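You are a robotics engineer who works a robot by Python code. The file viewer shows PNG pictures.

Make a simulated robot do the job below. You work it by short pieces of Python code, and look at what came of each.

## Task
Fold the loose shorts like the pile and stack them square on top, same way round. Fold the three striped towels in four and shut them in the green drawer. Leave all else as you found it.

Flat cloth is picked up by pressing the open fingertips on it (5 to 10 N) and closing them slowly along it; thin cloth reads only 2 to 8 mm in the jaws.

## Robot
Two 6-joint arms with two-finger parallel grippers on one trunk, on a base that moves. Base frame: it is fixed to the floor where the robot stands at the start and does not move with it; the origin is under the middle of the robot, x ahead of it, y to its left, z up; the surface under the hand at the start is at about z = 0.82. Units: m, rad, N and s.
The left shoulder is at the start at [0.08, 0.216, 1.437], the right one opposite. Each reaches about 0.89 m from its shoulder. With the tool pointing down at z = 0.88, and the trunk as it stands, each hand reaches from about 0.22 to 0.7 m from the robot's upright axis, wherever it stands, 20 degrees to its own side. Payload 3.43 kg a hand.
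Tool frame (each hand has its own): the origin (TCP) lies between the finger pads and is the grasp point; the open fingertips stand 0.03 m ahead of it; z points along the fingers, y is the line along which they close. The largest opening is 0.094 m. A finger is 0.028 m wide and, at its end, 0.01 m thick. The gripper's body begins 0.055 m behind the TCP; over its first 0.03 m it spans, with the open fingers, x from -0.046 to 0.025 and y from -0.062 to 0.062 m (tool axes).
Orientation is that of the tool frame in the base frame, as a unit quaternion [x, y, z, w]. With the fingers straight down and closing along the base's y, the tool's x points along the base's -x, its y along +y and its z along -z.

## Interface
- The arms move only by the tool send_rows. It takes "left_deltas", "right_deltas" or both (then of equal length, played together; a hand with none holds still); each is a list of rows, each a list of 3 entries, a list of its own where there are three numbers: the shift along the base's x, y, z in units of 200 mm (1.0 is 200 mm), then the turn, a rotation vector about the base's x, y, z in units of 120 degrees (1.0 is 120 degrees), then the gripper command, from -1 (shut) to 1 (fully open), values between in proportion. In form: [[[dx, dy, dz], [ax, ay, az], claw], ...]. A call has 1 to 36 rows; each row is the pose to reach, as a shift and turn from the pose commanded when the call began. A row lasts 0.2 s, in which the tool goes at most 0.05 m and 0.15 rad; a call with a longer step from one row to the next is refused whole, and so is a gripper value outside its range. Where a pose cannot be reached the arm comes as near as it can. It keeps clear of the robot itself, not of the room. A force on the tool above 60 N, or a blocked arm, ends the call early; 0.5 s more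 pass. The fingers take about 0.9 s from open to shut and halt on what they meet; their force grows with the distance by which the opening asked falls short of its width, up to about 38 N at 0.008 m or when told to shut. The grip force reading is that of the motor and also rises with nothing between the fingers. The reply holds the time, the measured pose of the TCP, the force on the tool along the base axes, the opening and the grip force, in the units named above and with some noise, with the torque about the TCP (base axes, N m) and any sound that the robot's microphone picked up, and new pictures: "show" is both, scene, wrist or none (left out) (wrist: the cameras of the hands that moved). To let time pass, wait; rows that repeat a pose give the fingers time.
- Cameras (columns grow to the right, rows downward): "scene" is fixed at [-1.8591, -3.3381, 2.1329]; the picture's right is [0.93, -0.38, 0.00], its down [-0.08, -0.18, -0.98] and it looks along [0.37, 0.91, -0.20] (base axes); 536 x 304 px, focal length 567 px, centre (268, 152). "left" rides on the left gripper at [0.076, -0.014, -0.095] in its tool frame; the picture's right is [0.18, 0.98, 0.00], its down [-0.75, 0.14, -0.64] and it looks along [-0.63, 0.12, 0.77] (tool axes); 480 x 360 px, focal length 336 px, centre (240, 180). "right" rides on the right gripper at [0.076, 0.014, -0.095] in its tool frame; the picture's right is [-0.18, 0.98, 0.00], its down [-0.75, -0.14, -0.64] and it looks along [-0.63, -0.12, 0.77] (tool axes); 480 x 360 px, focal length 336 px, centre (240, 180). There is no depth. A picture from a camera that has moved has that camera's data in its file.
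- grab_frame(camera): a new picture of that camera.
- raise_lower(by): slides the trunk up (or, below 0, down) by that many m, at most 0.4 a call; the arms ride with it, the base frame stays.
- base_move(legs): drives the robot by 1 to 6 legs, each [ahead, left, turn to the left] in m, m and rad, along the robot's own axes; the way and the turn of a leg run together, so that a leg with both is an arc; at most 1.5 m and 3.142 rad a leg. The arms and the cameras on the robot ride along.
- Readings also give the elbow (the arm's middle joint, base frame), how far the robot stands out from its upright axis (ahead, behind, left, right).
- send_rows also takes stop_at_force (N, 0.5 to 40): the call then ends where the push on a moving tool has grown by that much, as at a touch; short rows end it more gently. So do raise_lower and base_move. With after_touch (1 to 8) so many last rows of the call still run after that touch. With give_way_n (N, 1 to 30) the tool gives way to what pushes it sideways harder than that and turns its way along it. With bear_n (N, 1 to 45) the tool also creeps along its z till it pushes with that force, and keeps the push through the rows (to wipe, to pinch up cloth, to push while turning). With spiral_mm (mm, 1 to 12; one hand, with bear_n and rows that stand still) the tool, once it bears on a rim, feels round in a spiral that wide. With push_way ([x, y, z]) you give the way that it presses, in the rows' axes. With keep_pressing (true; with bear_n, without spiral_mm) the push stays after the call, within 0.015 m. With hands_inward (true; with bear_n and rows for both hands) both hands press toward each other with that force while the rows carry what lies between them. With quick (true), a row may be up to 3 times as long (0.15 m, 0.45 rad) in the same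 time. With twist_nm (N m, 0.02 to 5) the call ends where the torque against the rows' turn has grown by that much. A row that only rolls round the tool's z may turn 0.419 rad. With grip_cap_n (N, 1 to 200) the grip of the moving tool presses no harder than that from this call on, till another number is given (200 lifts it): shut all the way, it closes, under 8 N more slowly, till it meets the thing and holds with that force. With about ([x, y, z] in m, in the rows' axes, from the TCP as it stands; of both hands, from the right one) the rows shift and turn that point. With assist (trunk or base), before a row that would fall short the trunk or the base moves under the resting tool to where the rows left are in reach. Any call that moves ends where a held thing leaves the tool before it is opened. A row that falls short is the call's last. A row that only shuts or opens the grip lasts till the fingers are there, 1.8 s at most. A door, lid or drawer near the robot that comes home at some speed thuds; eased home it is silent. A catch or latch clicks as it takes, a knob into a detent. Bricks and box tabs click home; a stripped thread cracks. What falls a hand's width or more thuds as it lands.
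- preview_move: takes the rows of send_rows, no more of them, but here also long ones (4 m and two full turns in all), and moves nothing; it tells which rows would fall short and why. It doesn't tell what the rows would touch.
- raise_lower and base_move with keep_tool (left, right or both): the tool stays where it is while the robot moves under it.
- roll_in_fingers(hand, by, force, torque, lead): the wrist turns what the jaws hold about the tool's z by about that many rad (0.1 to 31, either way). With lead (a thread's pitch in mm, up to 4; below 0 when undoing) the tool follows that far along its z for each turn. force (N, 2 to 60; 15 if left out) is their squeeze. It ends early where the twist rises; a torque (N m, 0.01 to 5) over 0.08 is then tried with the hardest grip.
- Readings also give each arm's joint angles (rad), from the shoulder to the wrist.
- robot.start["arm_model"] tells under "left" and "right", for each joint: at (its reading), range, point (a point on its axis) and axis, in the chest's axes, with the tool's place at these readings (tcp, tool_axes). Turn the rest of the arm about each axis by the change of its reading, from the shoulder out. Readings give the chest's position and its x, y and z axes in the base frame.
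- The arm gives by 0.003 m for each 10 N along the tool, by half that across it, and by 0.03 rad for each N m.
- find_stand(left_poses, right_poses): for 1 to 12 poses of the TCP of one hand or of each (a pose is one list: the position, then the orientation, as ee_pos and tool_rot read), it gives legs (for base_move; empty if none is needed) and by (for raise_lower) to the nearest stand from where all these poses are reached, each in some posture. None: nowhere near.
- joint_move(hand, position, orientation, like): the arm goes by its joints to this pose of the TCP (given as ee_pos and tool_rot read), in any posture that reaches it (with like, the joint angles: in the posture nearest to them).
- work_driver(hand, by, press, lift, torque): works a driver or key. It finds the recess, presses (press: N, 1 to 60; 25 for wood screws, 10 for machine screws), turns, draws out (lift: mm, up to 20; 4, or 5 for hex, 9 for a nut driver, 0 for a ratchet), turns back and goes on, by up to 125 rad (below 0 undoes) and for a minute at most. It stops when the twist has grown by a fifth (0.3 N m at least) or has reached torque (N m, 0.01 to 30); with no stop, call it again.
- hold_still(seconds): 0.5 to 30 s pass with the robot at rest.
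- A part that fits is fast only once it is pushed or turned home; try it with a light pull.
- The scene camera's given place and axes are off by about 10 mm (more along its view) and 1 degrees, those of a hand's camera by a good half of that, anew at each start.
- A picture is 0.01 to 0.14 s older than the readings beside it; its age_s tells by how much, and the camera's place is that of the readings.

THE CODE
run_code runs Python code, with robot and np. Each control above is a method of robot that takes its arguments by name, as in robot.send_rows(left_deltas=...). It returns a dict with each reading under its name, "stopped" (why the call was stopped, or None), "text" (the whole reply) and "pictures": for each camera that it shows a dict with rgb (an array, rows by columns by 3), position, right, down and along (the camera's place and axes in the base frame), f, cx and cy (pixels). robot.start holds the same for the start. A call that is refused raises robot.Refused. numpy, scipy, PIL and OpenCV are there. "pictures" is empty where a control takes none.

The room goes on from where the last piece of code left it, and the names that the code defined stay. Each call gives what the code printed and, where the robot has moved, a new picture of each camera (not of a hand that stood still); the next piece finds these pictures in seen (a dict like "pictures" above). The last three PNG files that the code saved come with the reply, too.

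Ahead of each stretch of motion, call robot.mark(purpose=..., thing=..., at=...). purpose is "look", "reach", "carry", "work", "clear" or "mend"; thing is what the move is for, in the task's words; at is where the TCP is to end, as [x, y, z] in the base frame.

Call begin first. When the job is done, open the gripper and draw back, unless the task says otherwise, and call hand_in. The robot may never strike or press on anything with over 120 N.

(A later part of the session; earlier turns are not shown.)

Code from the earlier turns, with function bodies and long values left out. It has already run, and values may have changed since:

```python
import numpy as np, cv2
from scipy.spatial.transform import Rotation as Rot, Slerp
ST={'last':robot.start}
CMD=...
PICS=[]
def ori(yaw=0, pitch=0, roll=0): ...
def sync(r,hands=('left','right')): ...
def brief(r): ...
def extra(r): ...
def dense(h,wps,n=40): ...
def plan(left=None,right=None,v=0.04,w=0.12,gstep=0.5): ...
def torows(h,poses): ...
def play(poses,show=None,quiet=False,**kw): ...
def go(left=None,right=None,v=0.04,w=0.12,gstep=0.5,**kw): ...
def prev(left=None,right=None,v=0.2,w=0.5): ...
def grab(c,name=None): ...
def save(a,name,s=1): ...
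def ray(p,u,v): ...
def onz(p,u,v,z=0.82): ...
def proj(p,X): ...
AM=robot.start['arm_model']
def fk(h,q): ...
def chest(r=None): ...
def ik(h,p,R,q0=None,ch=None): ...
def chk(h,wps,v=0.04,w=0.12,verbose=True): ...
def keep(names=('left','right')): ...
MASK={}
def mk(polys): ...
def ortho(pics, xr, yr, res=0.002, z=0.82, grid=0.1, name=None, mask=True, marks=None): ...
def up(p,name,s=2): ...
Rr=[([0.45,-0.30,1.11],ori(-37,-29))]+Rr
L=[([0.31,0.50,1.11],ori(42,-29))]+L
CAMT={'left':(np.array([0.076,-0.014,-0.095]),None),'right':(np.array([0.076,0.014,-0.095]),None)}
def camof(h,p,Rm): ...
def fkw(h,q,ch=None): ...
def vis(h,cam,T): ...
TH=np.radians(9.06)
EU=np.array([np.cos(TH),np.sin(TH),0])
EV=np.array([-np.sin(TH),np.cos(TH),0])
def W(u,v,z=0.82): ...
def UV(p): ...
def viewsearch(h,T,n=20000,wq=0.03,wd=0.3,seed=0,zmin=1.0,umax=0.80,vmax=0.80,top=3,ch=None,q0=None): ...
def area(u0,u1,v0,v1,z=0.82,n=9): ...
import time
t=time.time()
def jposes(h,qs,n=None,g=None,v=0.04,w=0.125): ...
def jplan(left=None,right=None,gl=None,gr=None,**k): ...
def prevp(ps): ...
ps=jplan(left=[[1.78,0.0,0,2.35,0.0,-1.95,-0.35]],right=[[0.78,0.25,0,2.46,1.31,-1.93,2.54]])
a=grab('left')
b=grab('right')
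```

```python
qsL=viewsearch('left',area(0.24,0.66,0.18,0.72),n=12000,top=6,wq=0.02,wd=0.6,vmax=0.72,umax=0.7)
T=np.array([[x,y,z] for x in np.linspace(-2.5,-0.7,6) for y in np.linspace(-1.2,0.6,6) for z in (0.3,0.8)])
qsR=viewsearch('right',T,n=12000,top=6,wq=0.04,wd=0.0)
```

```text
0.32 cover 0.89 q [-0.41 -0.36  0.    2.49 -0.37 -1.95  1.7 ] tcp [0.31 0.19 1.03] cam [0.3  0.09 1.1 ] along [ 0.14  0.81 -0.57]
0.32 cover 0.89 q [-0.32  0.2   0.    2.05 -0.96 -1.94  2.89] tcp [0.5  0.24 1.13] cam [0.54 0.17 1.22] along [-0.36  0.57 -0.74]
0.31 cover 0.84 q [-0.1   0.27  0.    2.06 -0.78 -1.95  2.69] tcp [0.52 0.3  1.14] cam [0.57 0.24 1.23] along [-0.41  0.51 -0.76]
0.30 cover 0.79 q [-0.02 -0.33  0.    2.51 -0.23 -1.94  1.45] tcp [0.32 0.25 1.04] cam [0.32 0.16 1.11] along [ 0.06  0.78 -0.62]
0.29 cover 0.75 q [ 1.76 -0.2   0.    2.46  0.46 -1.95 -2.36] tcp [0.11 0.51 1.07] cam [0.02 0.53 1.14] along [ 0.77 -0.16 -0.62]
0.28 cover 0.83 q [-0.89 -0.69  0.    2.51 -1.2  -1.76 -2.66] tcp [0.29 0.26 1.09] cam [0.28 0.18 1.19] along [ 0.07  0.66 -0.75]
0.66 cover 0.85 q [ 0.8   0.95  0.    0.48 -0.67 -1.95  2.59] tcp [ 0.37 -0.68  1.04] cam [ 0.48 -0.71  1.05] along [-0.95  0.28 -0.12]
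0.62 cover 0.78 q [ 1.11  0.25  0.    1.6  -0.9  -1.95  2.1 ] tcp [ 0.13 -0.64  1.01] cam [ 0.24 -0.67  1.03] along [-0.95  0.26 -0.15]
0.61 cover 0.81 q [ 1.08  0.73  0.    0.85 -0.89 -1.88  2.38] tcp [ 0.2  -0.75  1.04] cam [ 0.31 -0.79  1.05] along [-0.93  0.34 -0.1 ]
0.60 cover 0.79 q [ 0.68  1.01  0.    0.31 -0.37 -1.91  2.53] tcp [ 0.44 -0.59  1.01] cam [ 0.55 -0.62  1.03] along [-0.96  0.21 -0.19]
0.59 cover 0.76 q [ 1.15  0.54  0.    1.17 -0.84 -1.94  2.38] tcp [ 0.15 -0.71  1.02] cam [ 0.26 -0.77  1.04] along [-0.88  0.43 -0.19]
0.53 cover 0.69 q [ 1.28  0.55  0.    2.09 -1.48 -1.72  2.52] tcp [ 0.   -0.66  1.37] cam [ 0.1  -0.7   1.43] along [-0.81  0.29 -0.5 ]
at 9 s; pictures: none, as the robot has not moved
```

```python
ps=jplan(left=[[-0.05,-0.1,0,2.42,-0.35,-1.94,1.6]],right=[[1.2,0.3,0,1.9,-1.0,-1.85,2.15]])
for h in ps: print(h,len(ps[h]),[np.round(p[0],2).tolist() for p in ps[h][::3]])
prevp(ps)
p,R,_=ps['right'][-1]; print(camof('right',p,R.as_matrix()))
p,R,_=ps['left'][-1]; print(camof('left',p,R.as_matrix()))
```

```text
left 21 [[0.03, 0.58, 1.08], [0.11, 0.58, 1.08], [0.19, 0.56, 1.08], [0.26, 0.52, 1.08], [0.32, 0.46, 1.08], [0.37, 0.4, 1.08], [0.4, 0.32, 1.08]]
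right 21 [[0.44, -0.33, 1.27], [0.45, -0.42, 1.23], [0.43, -0.51, 1.19], [0.37, -0.58, 1.15], [0.3, -0.64, 1.13], [0.22, -0.68, 1.12], [0.13, -0.69, 1.13]]
every row is in reach
{'position': array([ 0.19646495, -0.71076068,  1.18027592]), 'right': array([-0.40083648, -0.45855917,  0.79311737]), 'down': array([0.03483204, 0.85748812, 0.51334615]), 'along': array([-0.91544869,  0.23344546, -0.32782843]), 'f': 335.5, 'cx': 240.0, 'cy': 180.0, 'cam': 'right'}
{'position': array([0.40630687, 0.16566032, 1.15180928]), 'right': array([-0.85871976, -0.27876882, -0.43001346]), 'down': array([-0.51189582,  0.50500873,  0.69483589]), 'along': array([ 0.02353349,  0.81688702, -0.57634915]), 'f': 335.5, 'cx': 240.0, 'cy': 180.0, 'cam': 'left'}
at 9 s; pictures: scene
```

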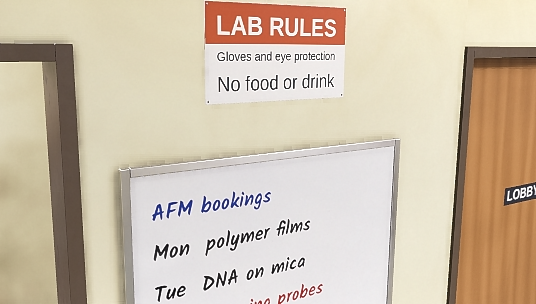

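```python
robot.mark(purpose='look',thing='the pile of shorts and the green drawer',at=ps['left'][-1][0].tolist())
def upright(p,name,s=2):
    if isinstance(p,(int,np.integer)): p=PICS[p]
    ang=np.degrees(np.arctan2(p['right'][2],-p['down'][2]))
    im=cv2.resize(np.asarray(p['rgb']),None,fx=s,fy=s,interpolation=cv2.INTER_CUBIC); H,Wd=im.shape[:2]
    M=cv2.getRotationMatrix2D((Wd/2,H/2),ang,1); c,s_=abs(M[0,0]),abs(M[0,1]); W2,H2=int(Wd*c+H*s_),int(Wd*s_+H*c)
    M[0,2]+=W2/2-Wd/2; M[1,2]+=H2/2-H/2
    save(cv2.warpAffine(im,M,(W2,H2),flags=cv2.INTER_CUBIC),name)
r=play({h:p[:9] for h,p in ps.items()},quiet=True); a0=grab('left'); b0=grab('right')
r=play({h:p[9:] for h,p in ps.items()})
a=grab('left');b=grab('right'); upright(a,'l'); upright(b,'r'); upright(a0,'l0')
print(len(PICS))
```

```text
t 14.3 stopped None
  left [0.4092, 0.2642, 1.08] [0.743, -0.626, 0.035, -0.236] F [0.7, 1.0, 2.7] w 0.0941 gf 0.1
  right [0.0841, -0.6838, 1.1393] [0.837, -0.299, -0.315, 0.334] F [-1.5, -2.1, 0.7] w 0.0941 gf 0.0
  > left joints allow a turn about the tool's z of: [4.538, -1.396]
  > right joints allow a turn about the tool's z of: [0.698, -5.061]
12
at 14 s; pictures: scene, right, left, l.png, r.png, l0.png
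```

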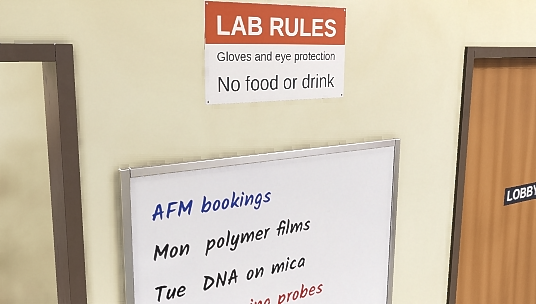

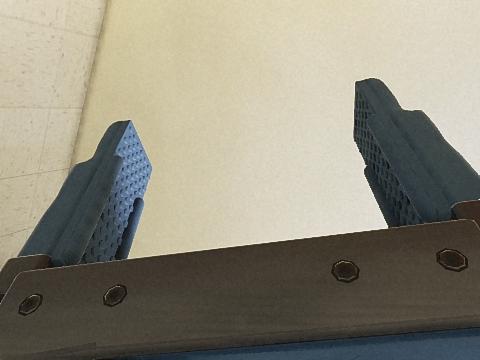

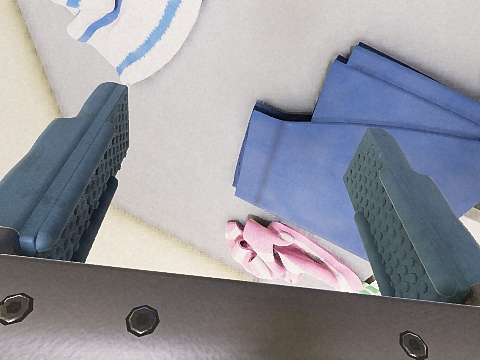

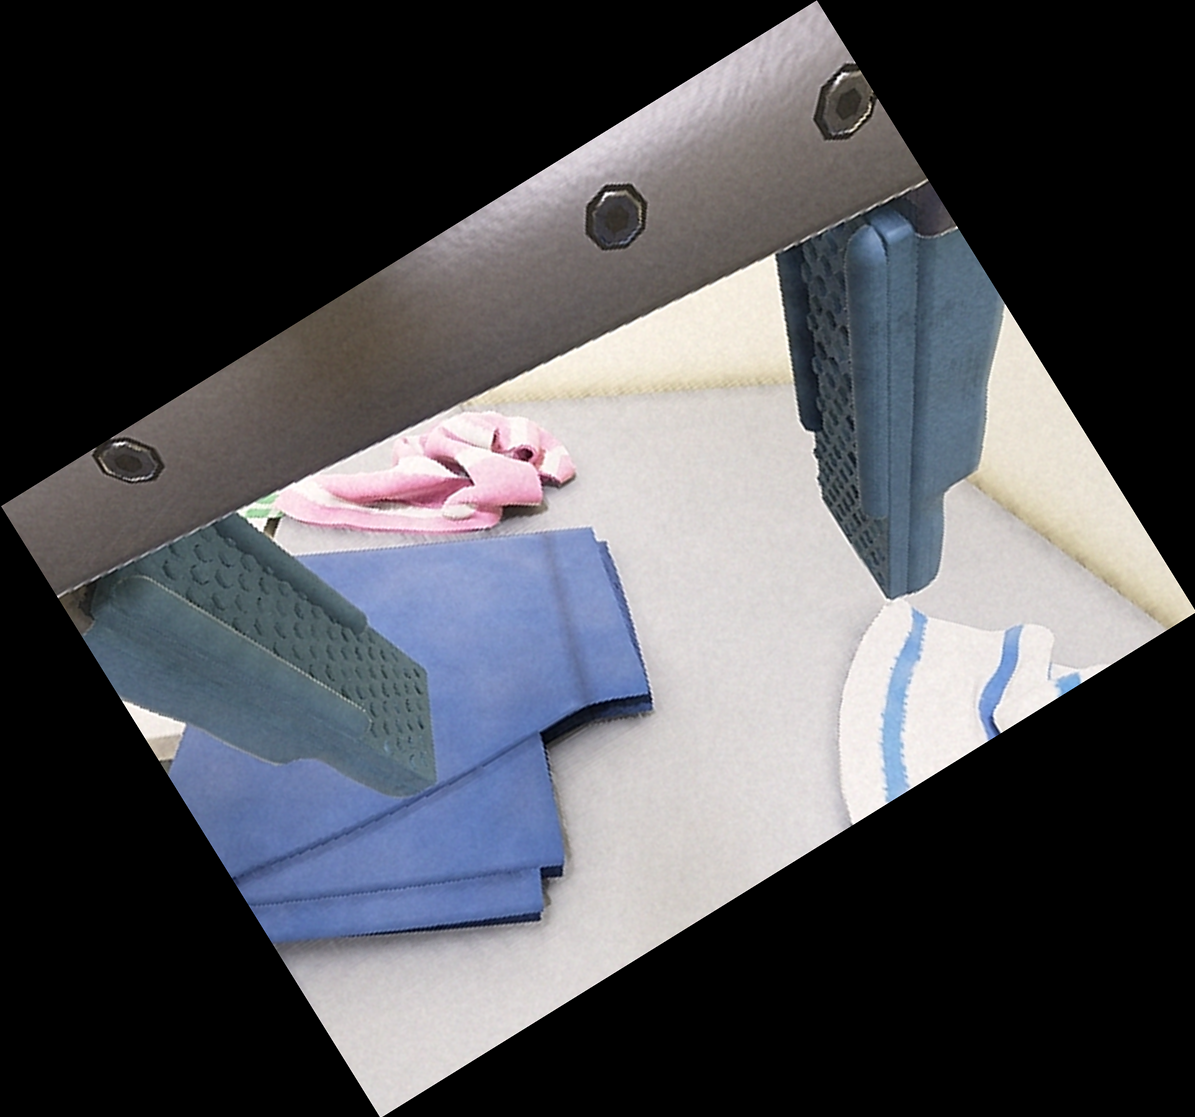

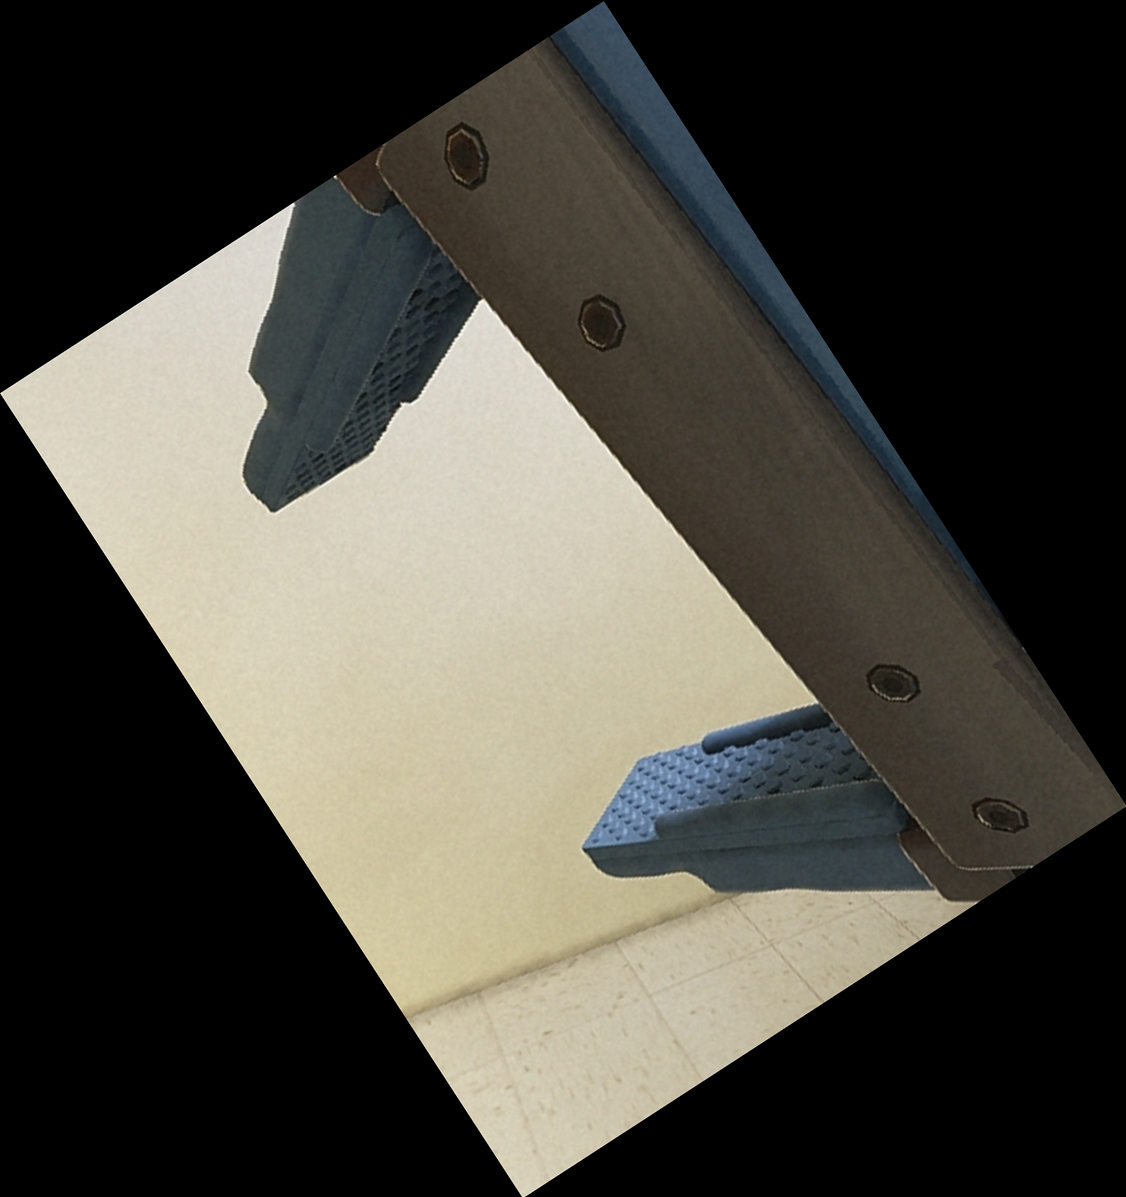

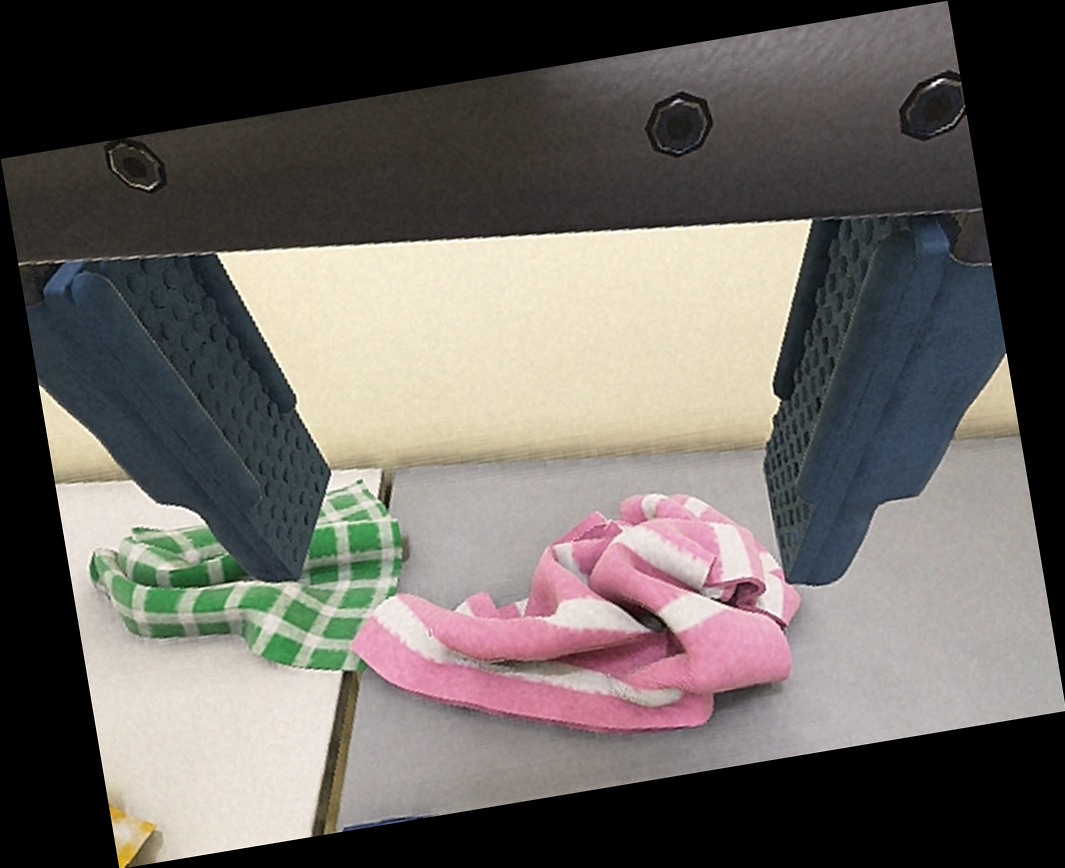

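```python
b=PICS[11]
for uv in [(105,5),(85,100),(72,160)]: print(np.round(onz(b,*uv,0),2),np.round(UV(onz(b,*uv,0)),2))
upright(9,'r0',1.5)
T=np.array([[x,y,z] for x in np.linspace(-1.6,-0.5,6) for y in (0.2,0.7) for z in (0.1,0.4,0.8,1.1)])
qsR=viewsearch('right',T,n=12000,top=6,wq=0.06,wd=0.0)
qsL=viewsearch('left',np.r_[area(0.22,0.56,0.22,0.65),area(-0.2,0.2,0.3,0.7,n=5)],n=12000,top=6,wq=0.03,wd=0.5,vmax=0.72,umax=0.7)
```

```text
[-0.8  -0.75  0.  ] [-0.91 -0.61]
[-0.87 -0.36  0.  ] [-0.92 -0.22]
[-0.93 -0.06  0.  ] [-0.93  0.08]
0.79 cover 0.85 q [ 1.7   0.24  0.    1.92 -1.31 -1.94  2.19] tcp [-0.15 -0.56  1.16] cam [-0.08 -0.66  1.18] along [-0.55  0.82 -0.16]
0.78 cover 0.85 q [ 1.62  0.28  0.    1.89 -1.42 -1.92  2.48] tcp [-0.13 -0.58  1.18] cam [-0.06 -0.68  1.22] along [-0.52  0.81 -0.27]
0.75 cover 0.96 q [ 1.48  1.12  0.    0.32 -0.61 -1.95  2.42] tcp [ 0.02 -0.78  1.09] cam [ 0.1  -0.87  1.11] along [-0.64  0.76 -0.13]
0.61 cover 0.90 q [-0.28  0.27  0.    1.47  1.25 -1.95  2.58] tcp [0.4  0.06 1.04] cam [0.51 0.04 1.11] along [-0.84  0.17 -0.52]
0.61 cover 0.90 q [-0.42  0.13  0.    1.89  1.25 -1.87  2.84] tcp [0.33 0.1  1.11] cam [0.43 0.08 1.18] along [-0.79  0.18 -0.58]
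0.60 cover 0.90 q [-0.49 -0.03  0.    1.85  1.15 -1.76  2.76] tcp [0.28 0.1  1.02] cam [0.38 0.08 1.09] along [-0.82  0.16 -0.55]
0.36 cover 0.76 q [-0.24 -0.13  0.    2.42 -0.82 -1.92  2.88] tcp [0.39 0.29 1.11] cam [0.43 0.23 1.21] along [-0.34  0.49 -0.8 ]
0.36 cover 0.76 q [-0.28 -0.13  0.    2.43 -0.9  -1.95  2.93] tcp [0.38 0.28 1.12] cam [0.42 0.22 1.22] along [-0.35  0.5  -0.8 ]
0.35 cover 0.72 q [ 0.13 -0.08  0.    2.51 -0.58 -1.9   2.64] tcp [0.39 0.36 1.13] cam [0.43 0.31 1.23] along [-0.35  0.41 -0.84]
0.35 cover 0.75 q [-0.33 -0.41  0.    2.51 -0.34 -1.94  1.75] tcp [0.3  0.21 1.02] cam [0.29 0.11 1.1 ] along [ 0.04  0.81 -0.59]
0.34 cover 0.76 q [-0.31 -0.07  0.    2.28 -0.95 -1.95  2.94] tcp [0.41 0.27 1.1 ] cam [0.45 0.21 1.19] along [-0.4   0.54 -0.74]
0.23 cover 0.60 q [ 1.24  0.02  0.    2.5   0.46 -1.94  2.42] tcp [0.28 0.53 1.15] cam [0.28 0.52 1.28] along [-0.05  0.06 -1.  ]
at 14 s; pictures: r0.png
```

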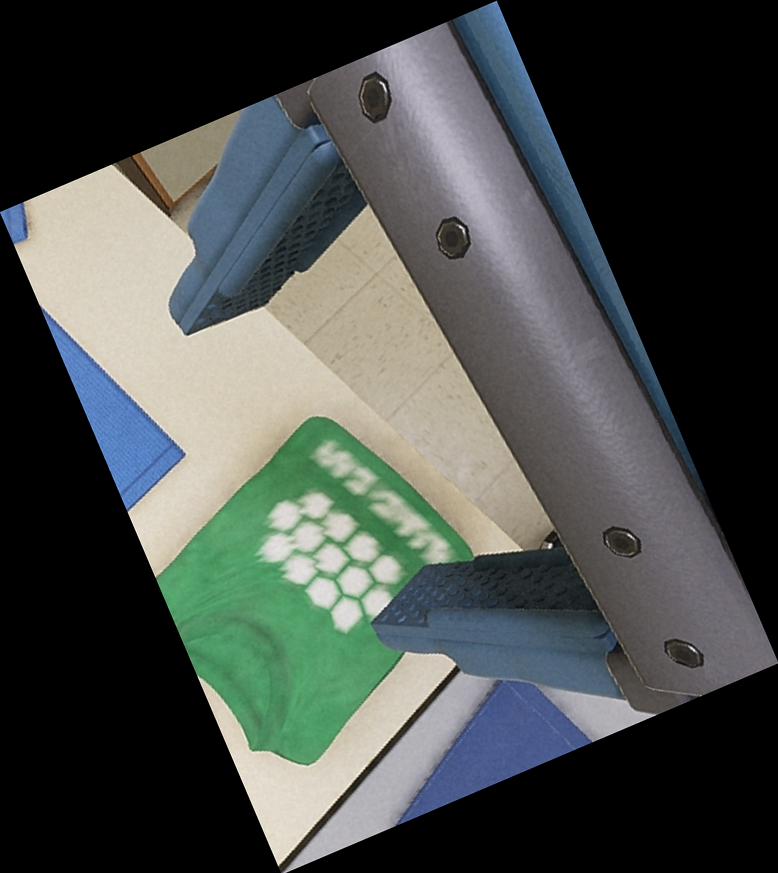

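```python
ps=jplan(left=[[-0.1,0.02,0,2.38,-0.8,-1.92,2.8]],right=[[1.62,0.28,0,1.89,-1.42,-1.92,2.55]])
prevp(ps)
robot.mark(purpose='look',thing='the pile of shorts and the green drawer',at=ps['left'][-1][0].tolist())
r=play(ps)
a=grab('left');b=grab('right'); upright(a,'l'); upright(b,'r')
def ortho2(pics,ur,vr,res=0.002,z=0.82,grid=0.1,name=None,marks=None,mask=True):
    Rz=Rot.from_euler('z',-TH).as_matrix(); P2=[]
    for p in pics:
        if isinstance(p,(int,np.integer)): p=PICS[p]
        q=dict(p)
        for k in('position','right','down','along'): q[k]=Rz@np.array(p[k])
        P2.append(q)
    return ortho(P2,ur,vr,res,z,grid,name,mask,marks)
ortho2(range(len(PICS)),(-0.95,1.0),(-0.8,1.0),name='o1');
```

```text
every row is in reach
t 17.2 stopped None
  left [0.4295, 0.3195, 1.1423] [0.92, 0.016, 0.18, -0.348] F [0.6, 1.9, 3.8] w 0.0941 gf 0.1
  right [-0.1283, -0.5827, 1.1839] [-0.507, 0.629, 0.477, -0.345] F [-1.4, -2.4, 1.3] w 0.0941 gf 0.1
  > left joints allow a turn about the tool's z of: [5.76, -0.175]
  > right joints allow a turn about the tool's z of: [0.349, -5.411]
at 17 s; pictures: scene, right, left, l.png, r.png, o1.png
```

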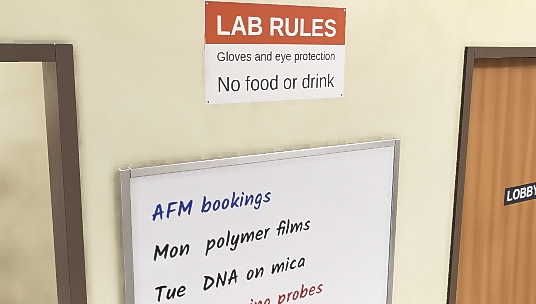

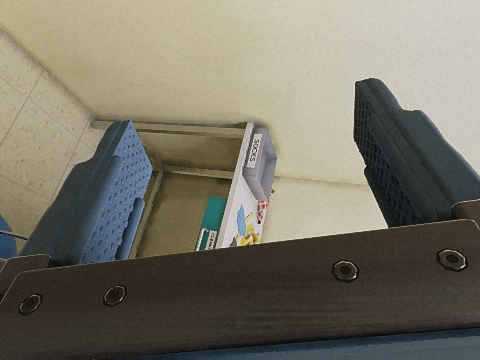

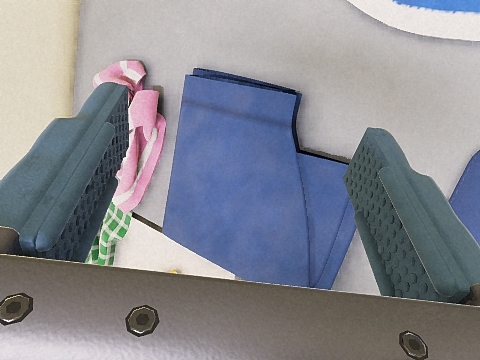

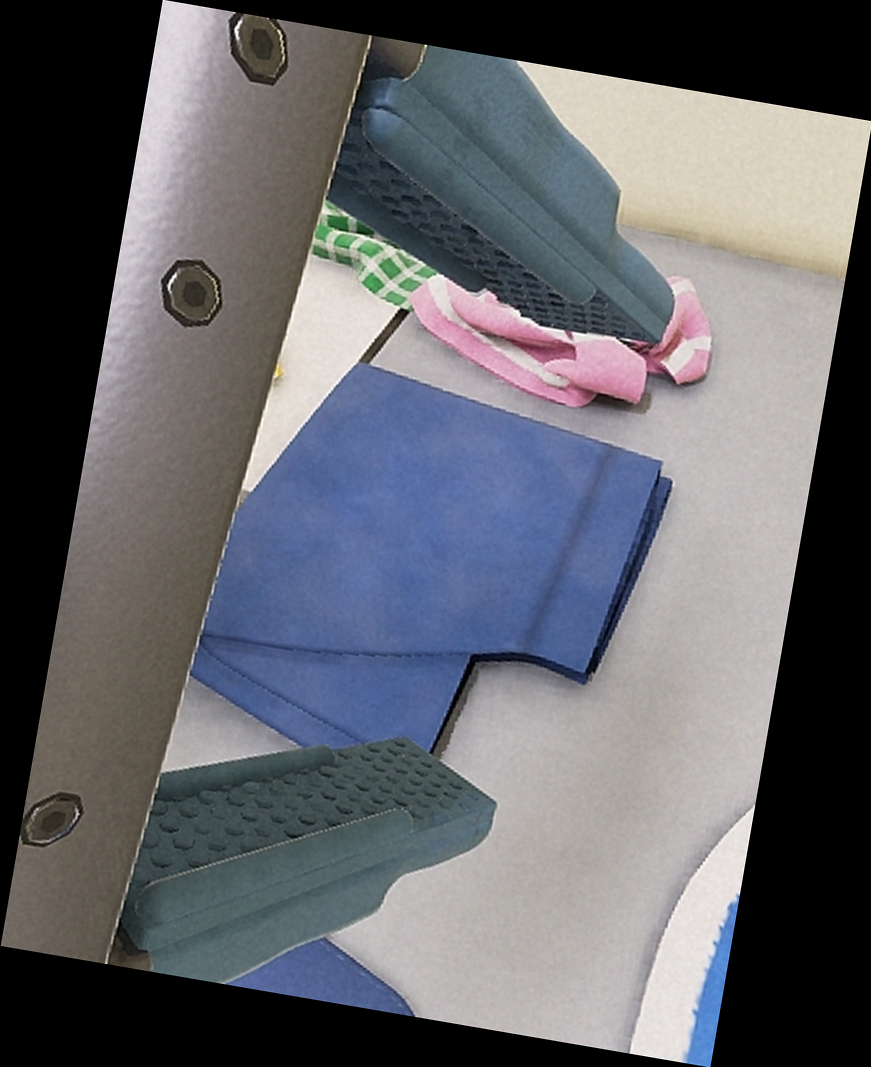

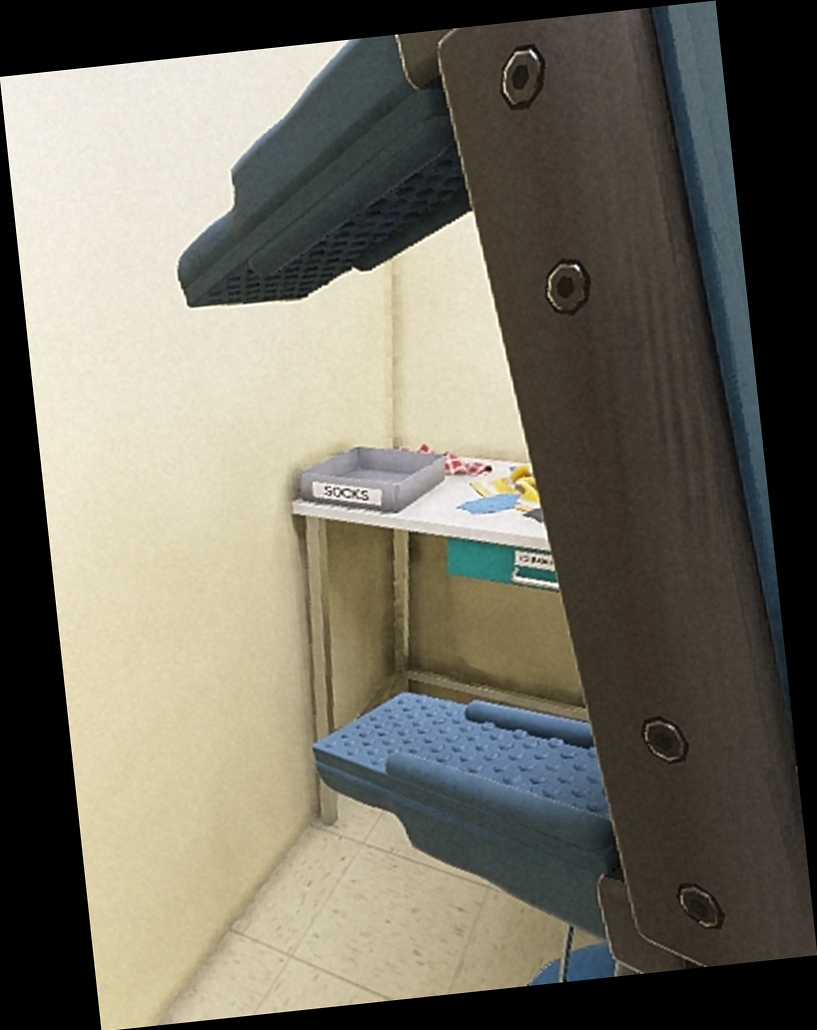

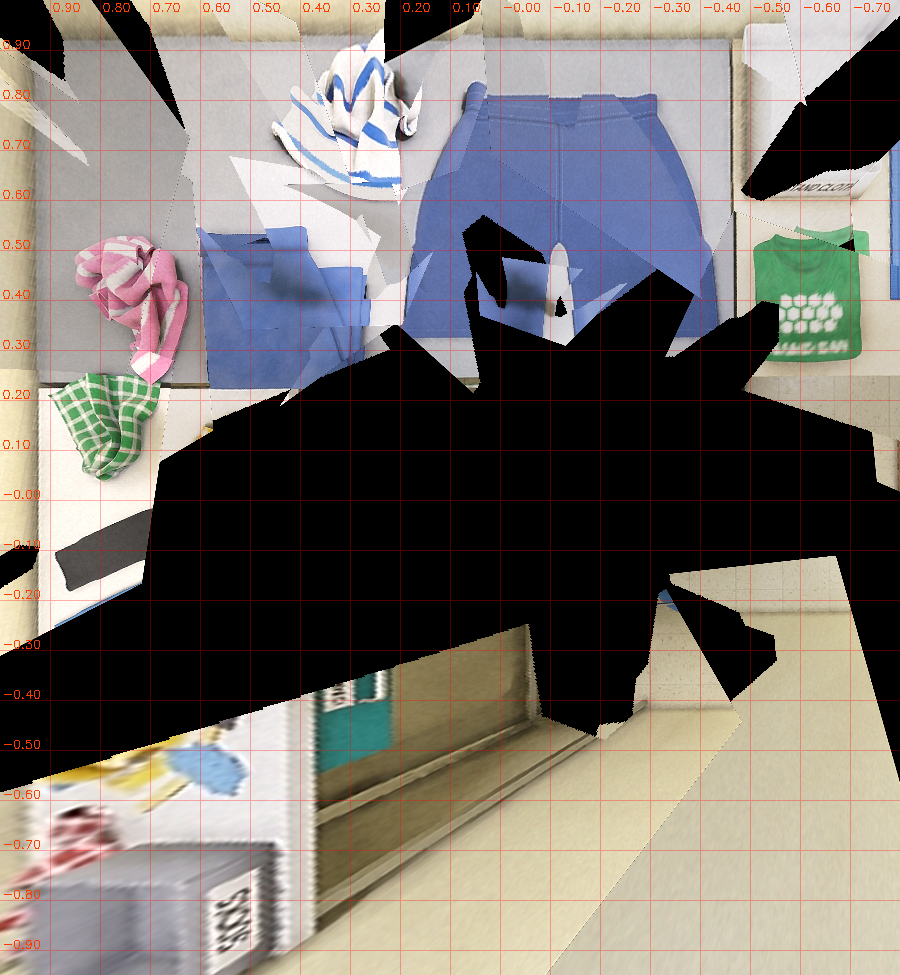

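```python
def crop(p,u0,v0,u1,v1,s=4,name=None,gain=1.0,step=20):
    if isinstance(p,(int,np.integer)): p=PICS[p]
    im=np.asarray(p['rgb'])[v0:v1,u0:u1]; im=cv2.resize(im,None,fx=s,fy=s,interpolation=cv2.INTER_CUBIC)
    im=np.clip(255*(im/255.)**(1/gain),0,255).astype(np.uint8).copy()
    for u in range((u0//step+1)*step,u1,step):
        x=int((u-u0+0.5)*s); cv2.line(im,(x,0),(x,8),(255,0,0),1); cv2.putText(im,str(u),(x-10,20),0,0.4,(255,0,0),1)
    for v in range((v0//step+1)*step,v1,step):
        y=int((v-v0+0.5)*s); cv2.line(im,(0,y),(8,y),(255,0,0),1); cv2.putText(im,str(v),(10,y+4),0,0.4,(255,0,0),1)
    if name: save(im,name)
    return im
for i,p in enumerate(PICS): print(i,p['cam'],np.round(p['position'],3))
crop(10,220,20,480,240,4,'a',1.4); crop(12,140,50,400,300,4,'b',1.4); crop(0,80,0,480,230,3,'c',1.4);
```

```text
0 left [0.236 0.395 1.064]
1 right [0.314 0.015 0.962]
2 left [0.246 0.356 1.148]
3 right [ 0.294 -0.064  1.149]
4 left [0.215 0.467 1.164]
5 right [ 0.29  -0.394  1.164]
6 left [0.012 0.468 1.14 ]
7 right [ 0.39  -0.338  1.392]
8 left [0.247 0.423 1.137]
9 right [ 0.405 -0.542  1.286]
10 left [0.406 0.164 1.151]
11 right [ 0.197 -0.712  1.18 ]
12 left [0.468 0.261 1.243]
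13 right [-0.064 -0.68   1.223]
at 17 s; pictures: a.png, b.png, c.png
```

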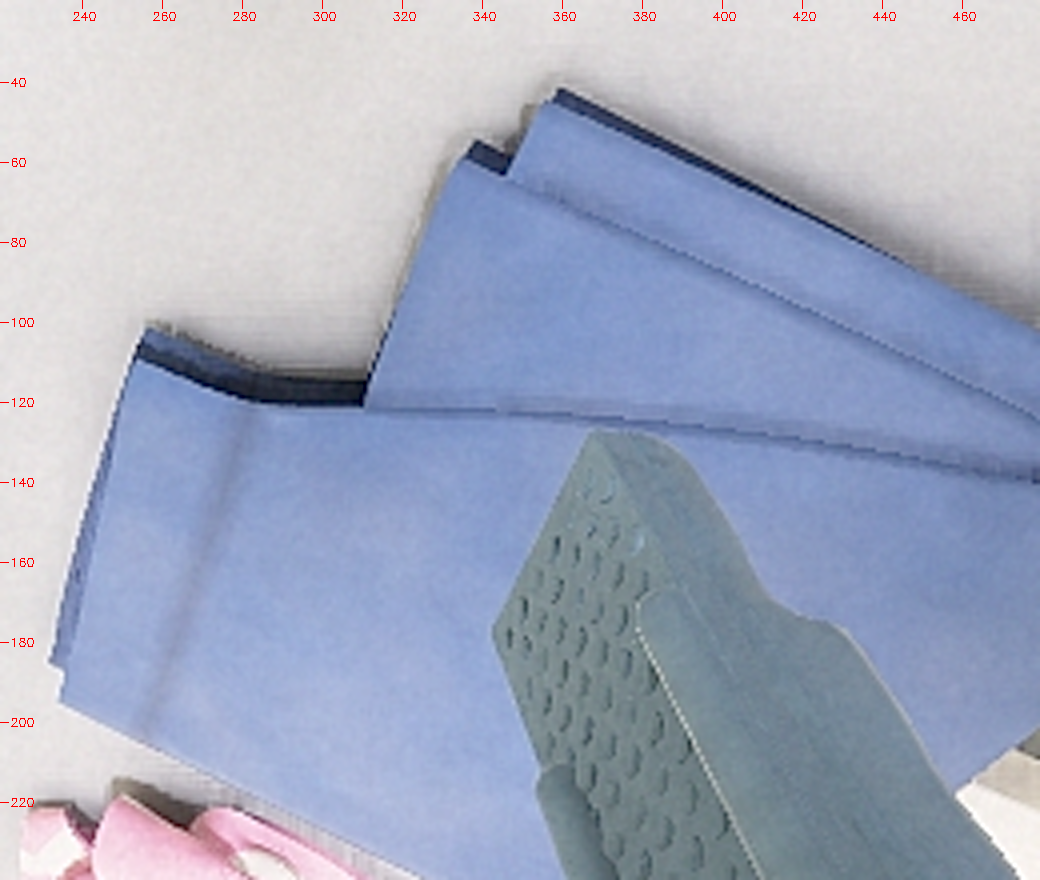

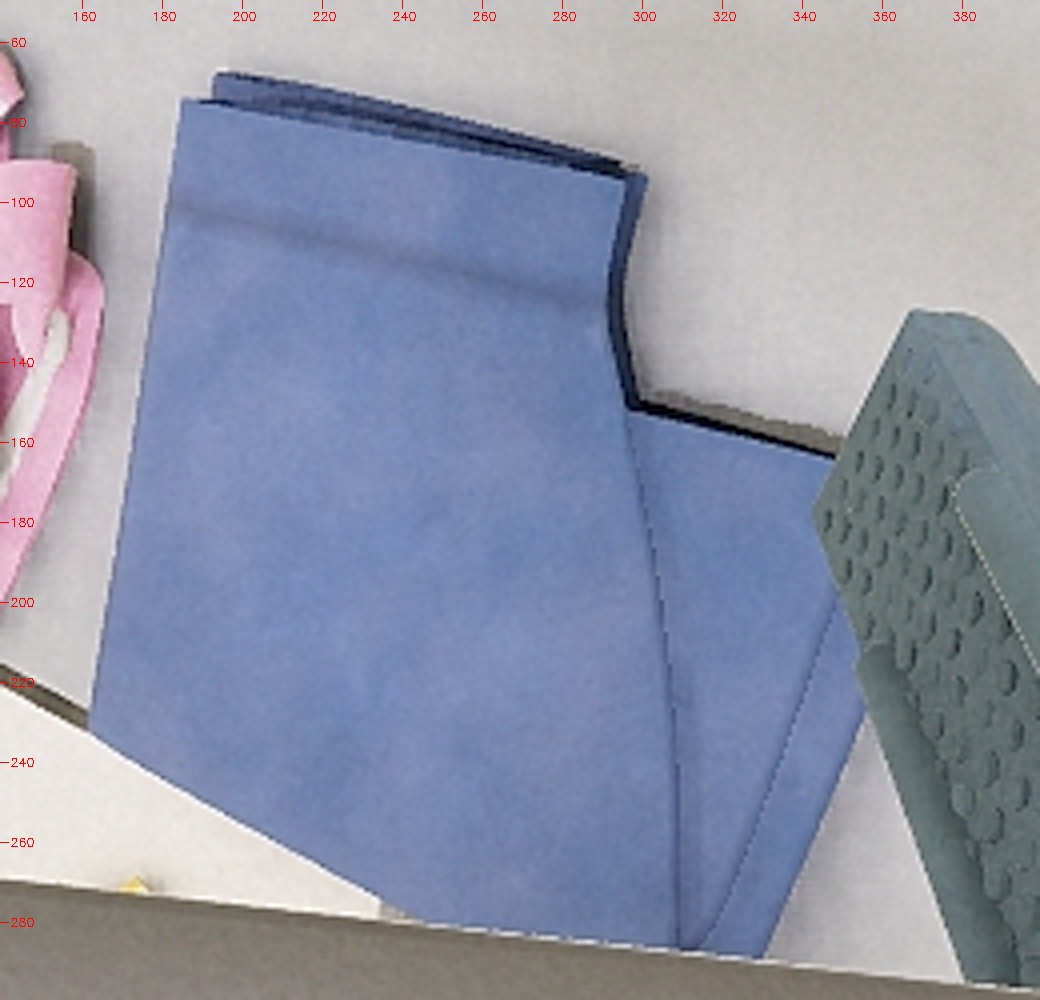

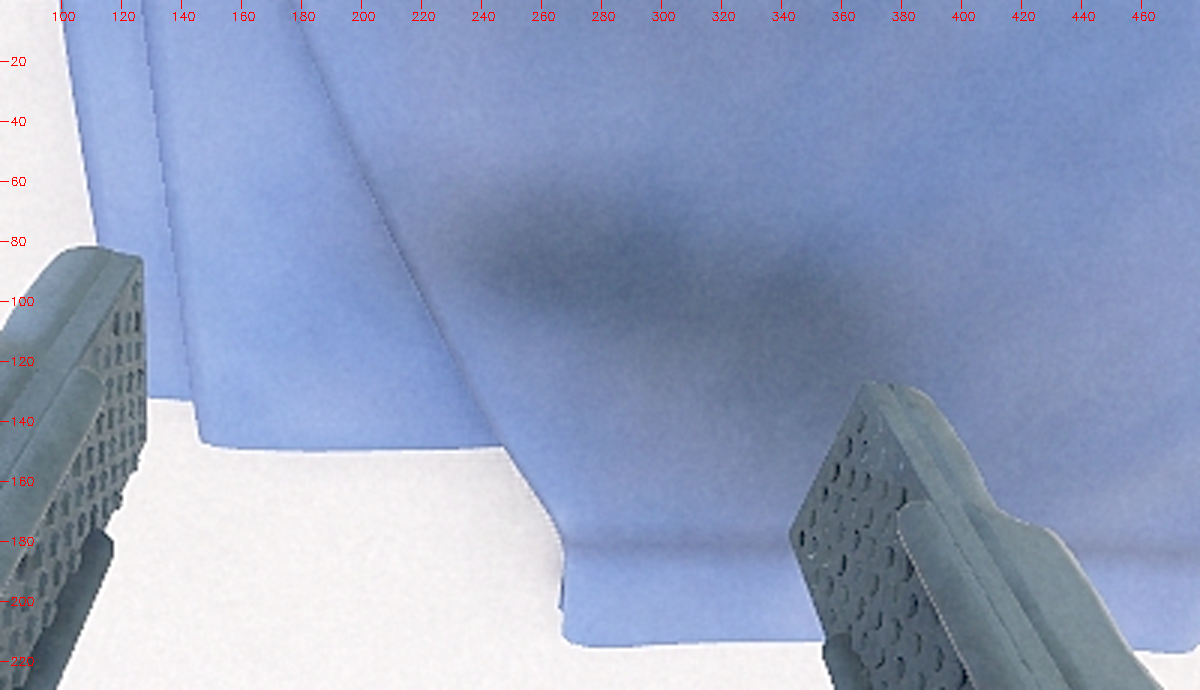

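```python
def tri(obs):
    A=np.zeros((3,3));b=np.zeros(3)
    for i,u,v in obs:
        p=PICS[i]; d=ray(p,u,v); M=np.eye(3)-np.outer(d,d); A+=M; b+=M@np.array(p['position'])
    X=np.linalg.solve(A,b)
    err=[np.round(proj(PICS[i],X)[0]-[u,v],1).tolist() for i,u,v in obs]
    print('uvz',np.round(np.r_[UV(X),X[2]],4),err); return X
tri([(0,268,214),(10,253.5,109),(12,295.5,94.5)])
tri([(0,479,216),(10,234.5,194.5),(12,185,74.5)])
tri([(0,147,147),(10,335.5,58.5)])
tri([(0,247,148),(10,310.5,121),(12,296,150.5)])
crop(7,0,0,480,270,2,'a',1.2,40); crop(3,100,0,480,200,3,'b',1.2,20)
ortho2([12,10],(0.15,0.65),(0.15,0.7),res=0.0006,z=0.84,grid=0.05,name='c');
```

```text
uvz [0.5142 0.3811 0.8465] [[-4.1, -4.0], [-2.3, 0.5], [-2.4, -0.5]]
uvz [0.5111 0.574  0.8479] [[-5.3, -3.3], [-1.0, 0.6], [-2.1, -0.1]]
uvz [0.4461 0.2819 0.843 ] [[-2.3, -3.3], [-3.3, 1.2]]
uvz [0.4447 0.3612 0.8451] [[-1.9, -2.1], [-2.3, -1.1], [-1.8, 0.9]]
at 17 s; pictures: a.png, b.png, c.png
```

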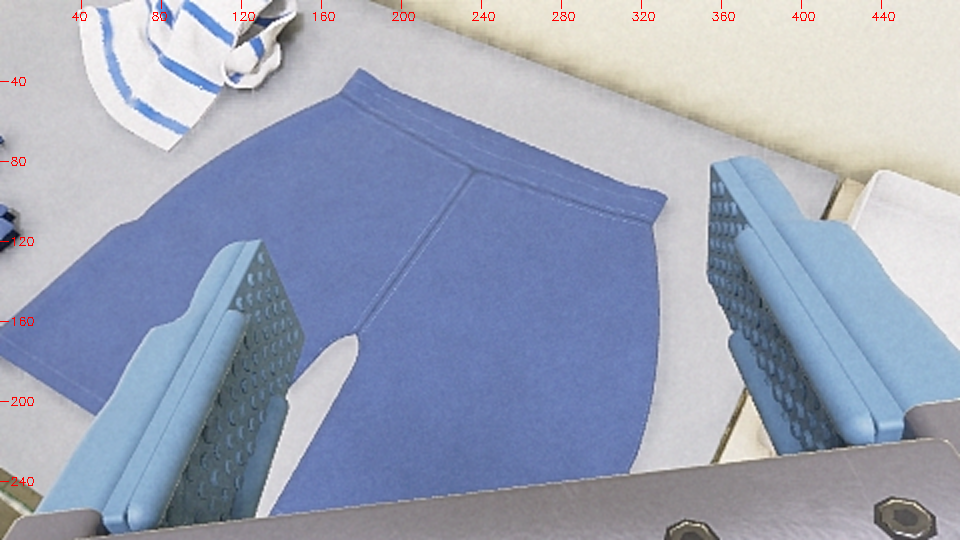

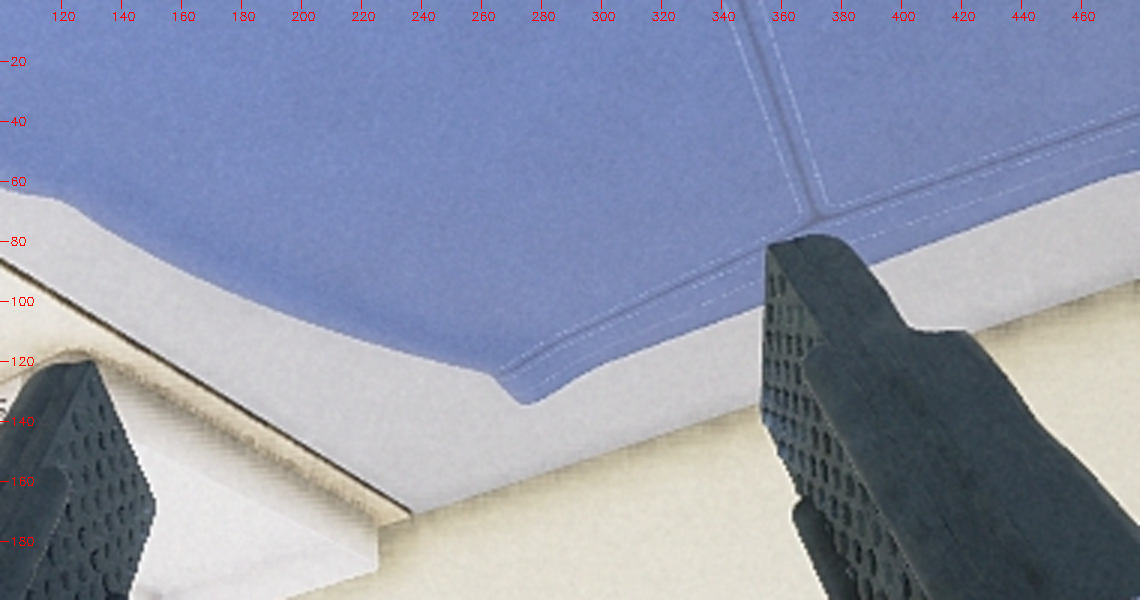

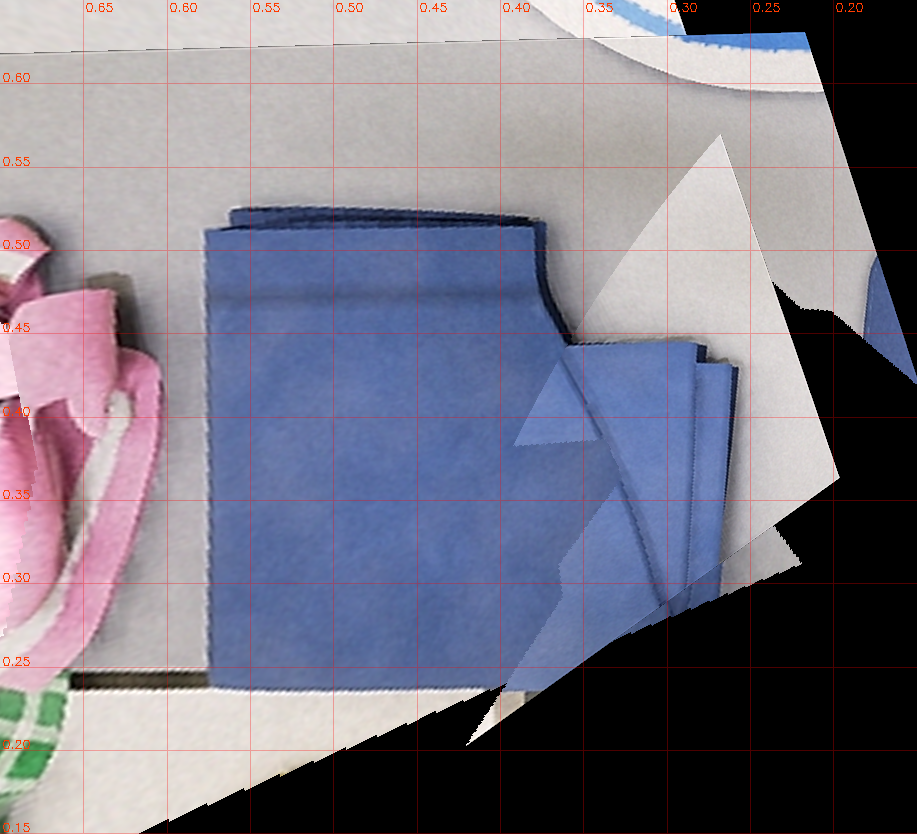

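```python
T=np.array([W(0.26,v,z) for v in np.linspace(-0.4,0.4,5) for z in (0.55,0.75)]+[W(u,v,z) for u in (0,0.2,0.35) for v in (-0.25,0,0.25) for z in (0.2,)]+[W(0.05,0,z) for z in (0.5,0.8,0.9)])
qsR=viewsearch('right',T,n=24000,top=10,wq=0.05,wd=0.0,zmin=0.9)
```

```text
0.75 cover 0.95 q [ 1.5   1.04  0.    0.51  0.14 -1.94  2.81] tcp [ 0.15 -0.78  1.06] cam [ 0.16 -0.89  1.12] along [-0.08  0.87 -0.48]
0.73 cover 1.00 q [ 0.34  1.15  0.    0.55  0.32 -1.94  2.74] tcp [ 0.68 -0.37  1.13] cam [ 0.77 -0.4   1.21] along [-0.74  0.29 -0.61]
0.72 cover 0.91 q [ 1.25  0.65  0.    0.89  0.47 -1.92  2.72] tcp [ 0.32 -0.65  0.95] cam [ 0.34 -0.75  1.01] along [-0.19  0.85 -0.49]
0.72 cover 1.00 q [ 0.2   1.21  0.    0.53  0.28 -1.95  2.74] tcp [ 0.7  -0.29  1.17] cam [ 0.8  -0.31  1.25] along [-0.75  0.15 -0.64]
0.71 cover 0.86 q [ 1.24  0.1   0.    1.53  0.64 -1.95  2.68] tcp [ 0.29 -0.49  0.91] cam [ 0.31 -0.59  0.97] along [-0.12  0.83 -0.54]
0.70 cover 0.86 q [ 0.73  0.21  0.    1.63  0.57 -1.95  2.45] tcp [ 0.44 -0.4   0.96] cam [ 0.5  -0.46  1.06] along [-0.45  0.42 -0.79]
0.68 cover 0.86 q [ 0.9  -0.32  0.    2.28  0.46 -1.93  2.57] tcp [ 0.29 -0.34  0.98] cam [ 0.33 -0.39  1.09] along [-0.33  0.44 -0.84]
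0.63 cover 0.82 q [ 0.41  0.19  0.    1.57  0.61 -1.94  2.73] tcp [ 0.47 -0.27  0.95] cam [ 0.55 -0.32  1.03] along [-0.62  0.45 -0.64]
0.54 cover 0.95 q [ 1.39  0.72  0.    0.53 -0.24 -1.95 -2.53] tcp [ 0.11 -0.65  0.9 ] cam [ 0.1  -0.76  0.95] along [ 0.15  0.91 -0.39]
0.53 cover 0.95 q [ 1.62  0.98  0.    0.26 -0.34 -1.93 -2.49] tcp [-0.01 -0.69  0.98] cam [-0.04 -0.8   1.03] along [ 0.3   0.85 -0.43]
at 17 s; pictures: none, as the robot has not moved
```

```python
ps=jplan(right=[[1.6,0.85,0,0.75,0.0,-1.93,2.93]])
p,R,_=ps['right'][-1]; print(p,camof('right',p,R.as_matrix())['along'])
prevp(ps)
robot.mark(purpose='look',thing='the room for the base and the green drawer',at=ps['right'][-1][0].tolist())
r=play(ps)
b=grab('right'); upright(b,'r',2.5)
```

```text
[ 0.06373432 -0.76429642  1.00396513] [ 0.00628992  0.85547843 -0.51781432]
every row is in reach
t 20.1 stopped None
  left [0.4297, 0.319, 1.142] [0.92, 0.015, 0.179, -0.347] F [-0.4, 3.4, 4.3] w 0.0941 gf 0.1
  right [0.0639, -0.7645, 1.0038] [0.759, -0.631, -0.1, -0.129] F [-0.3, -0.3, -0.8] w 0.0941 gf 0.1
  > right joints allow a turn about the tool's z of: [0.0, -5.934]
at 20 s; pictures: scene, right, r.png
```

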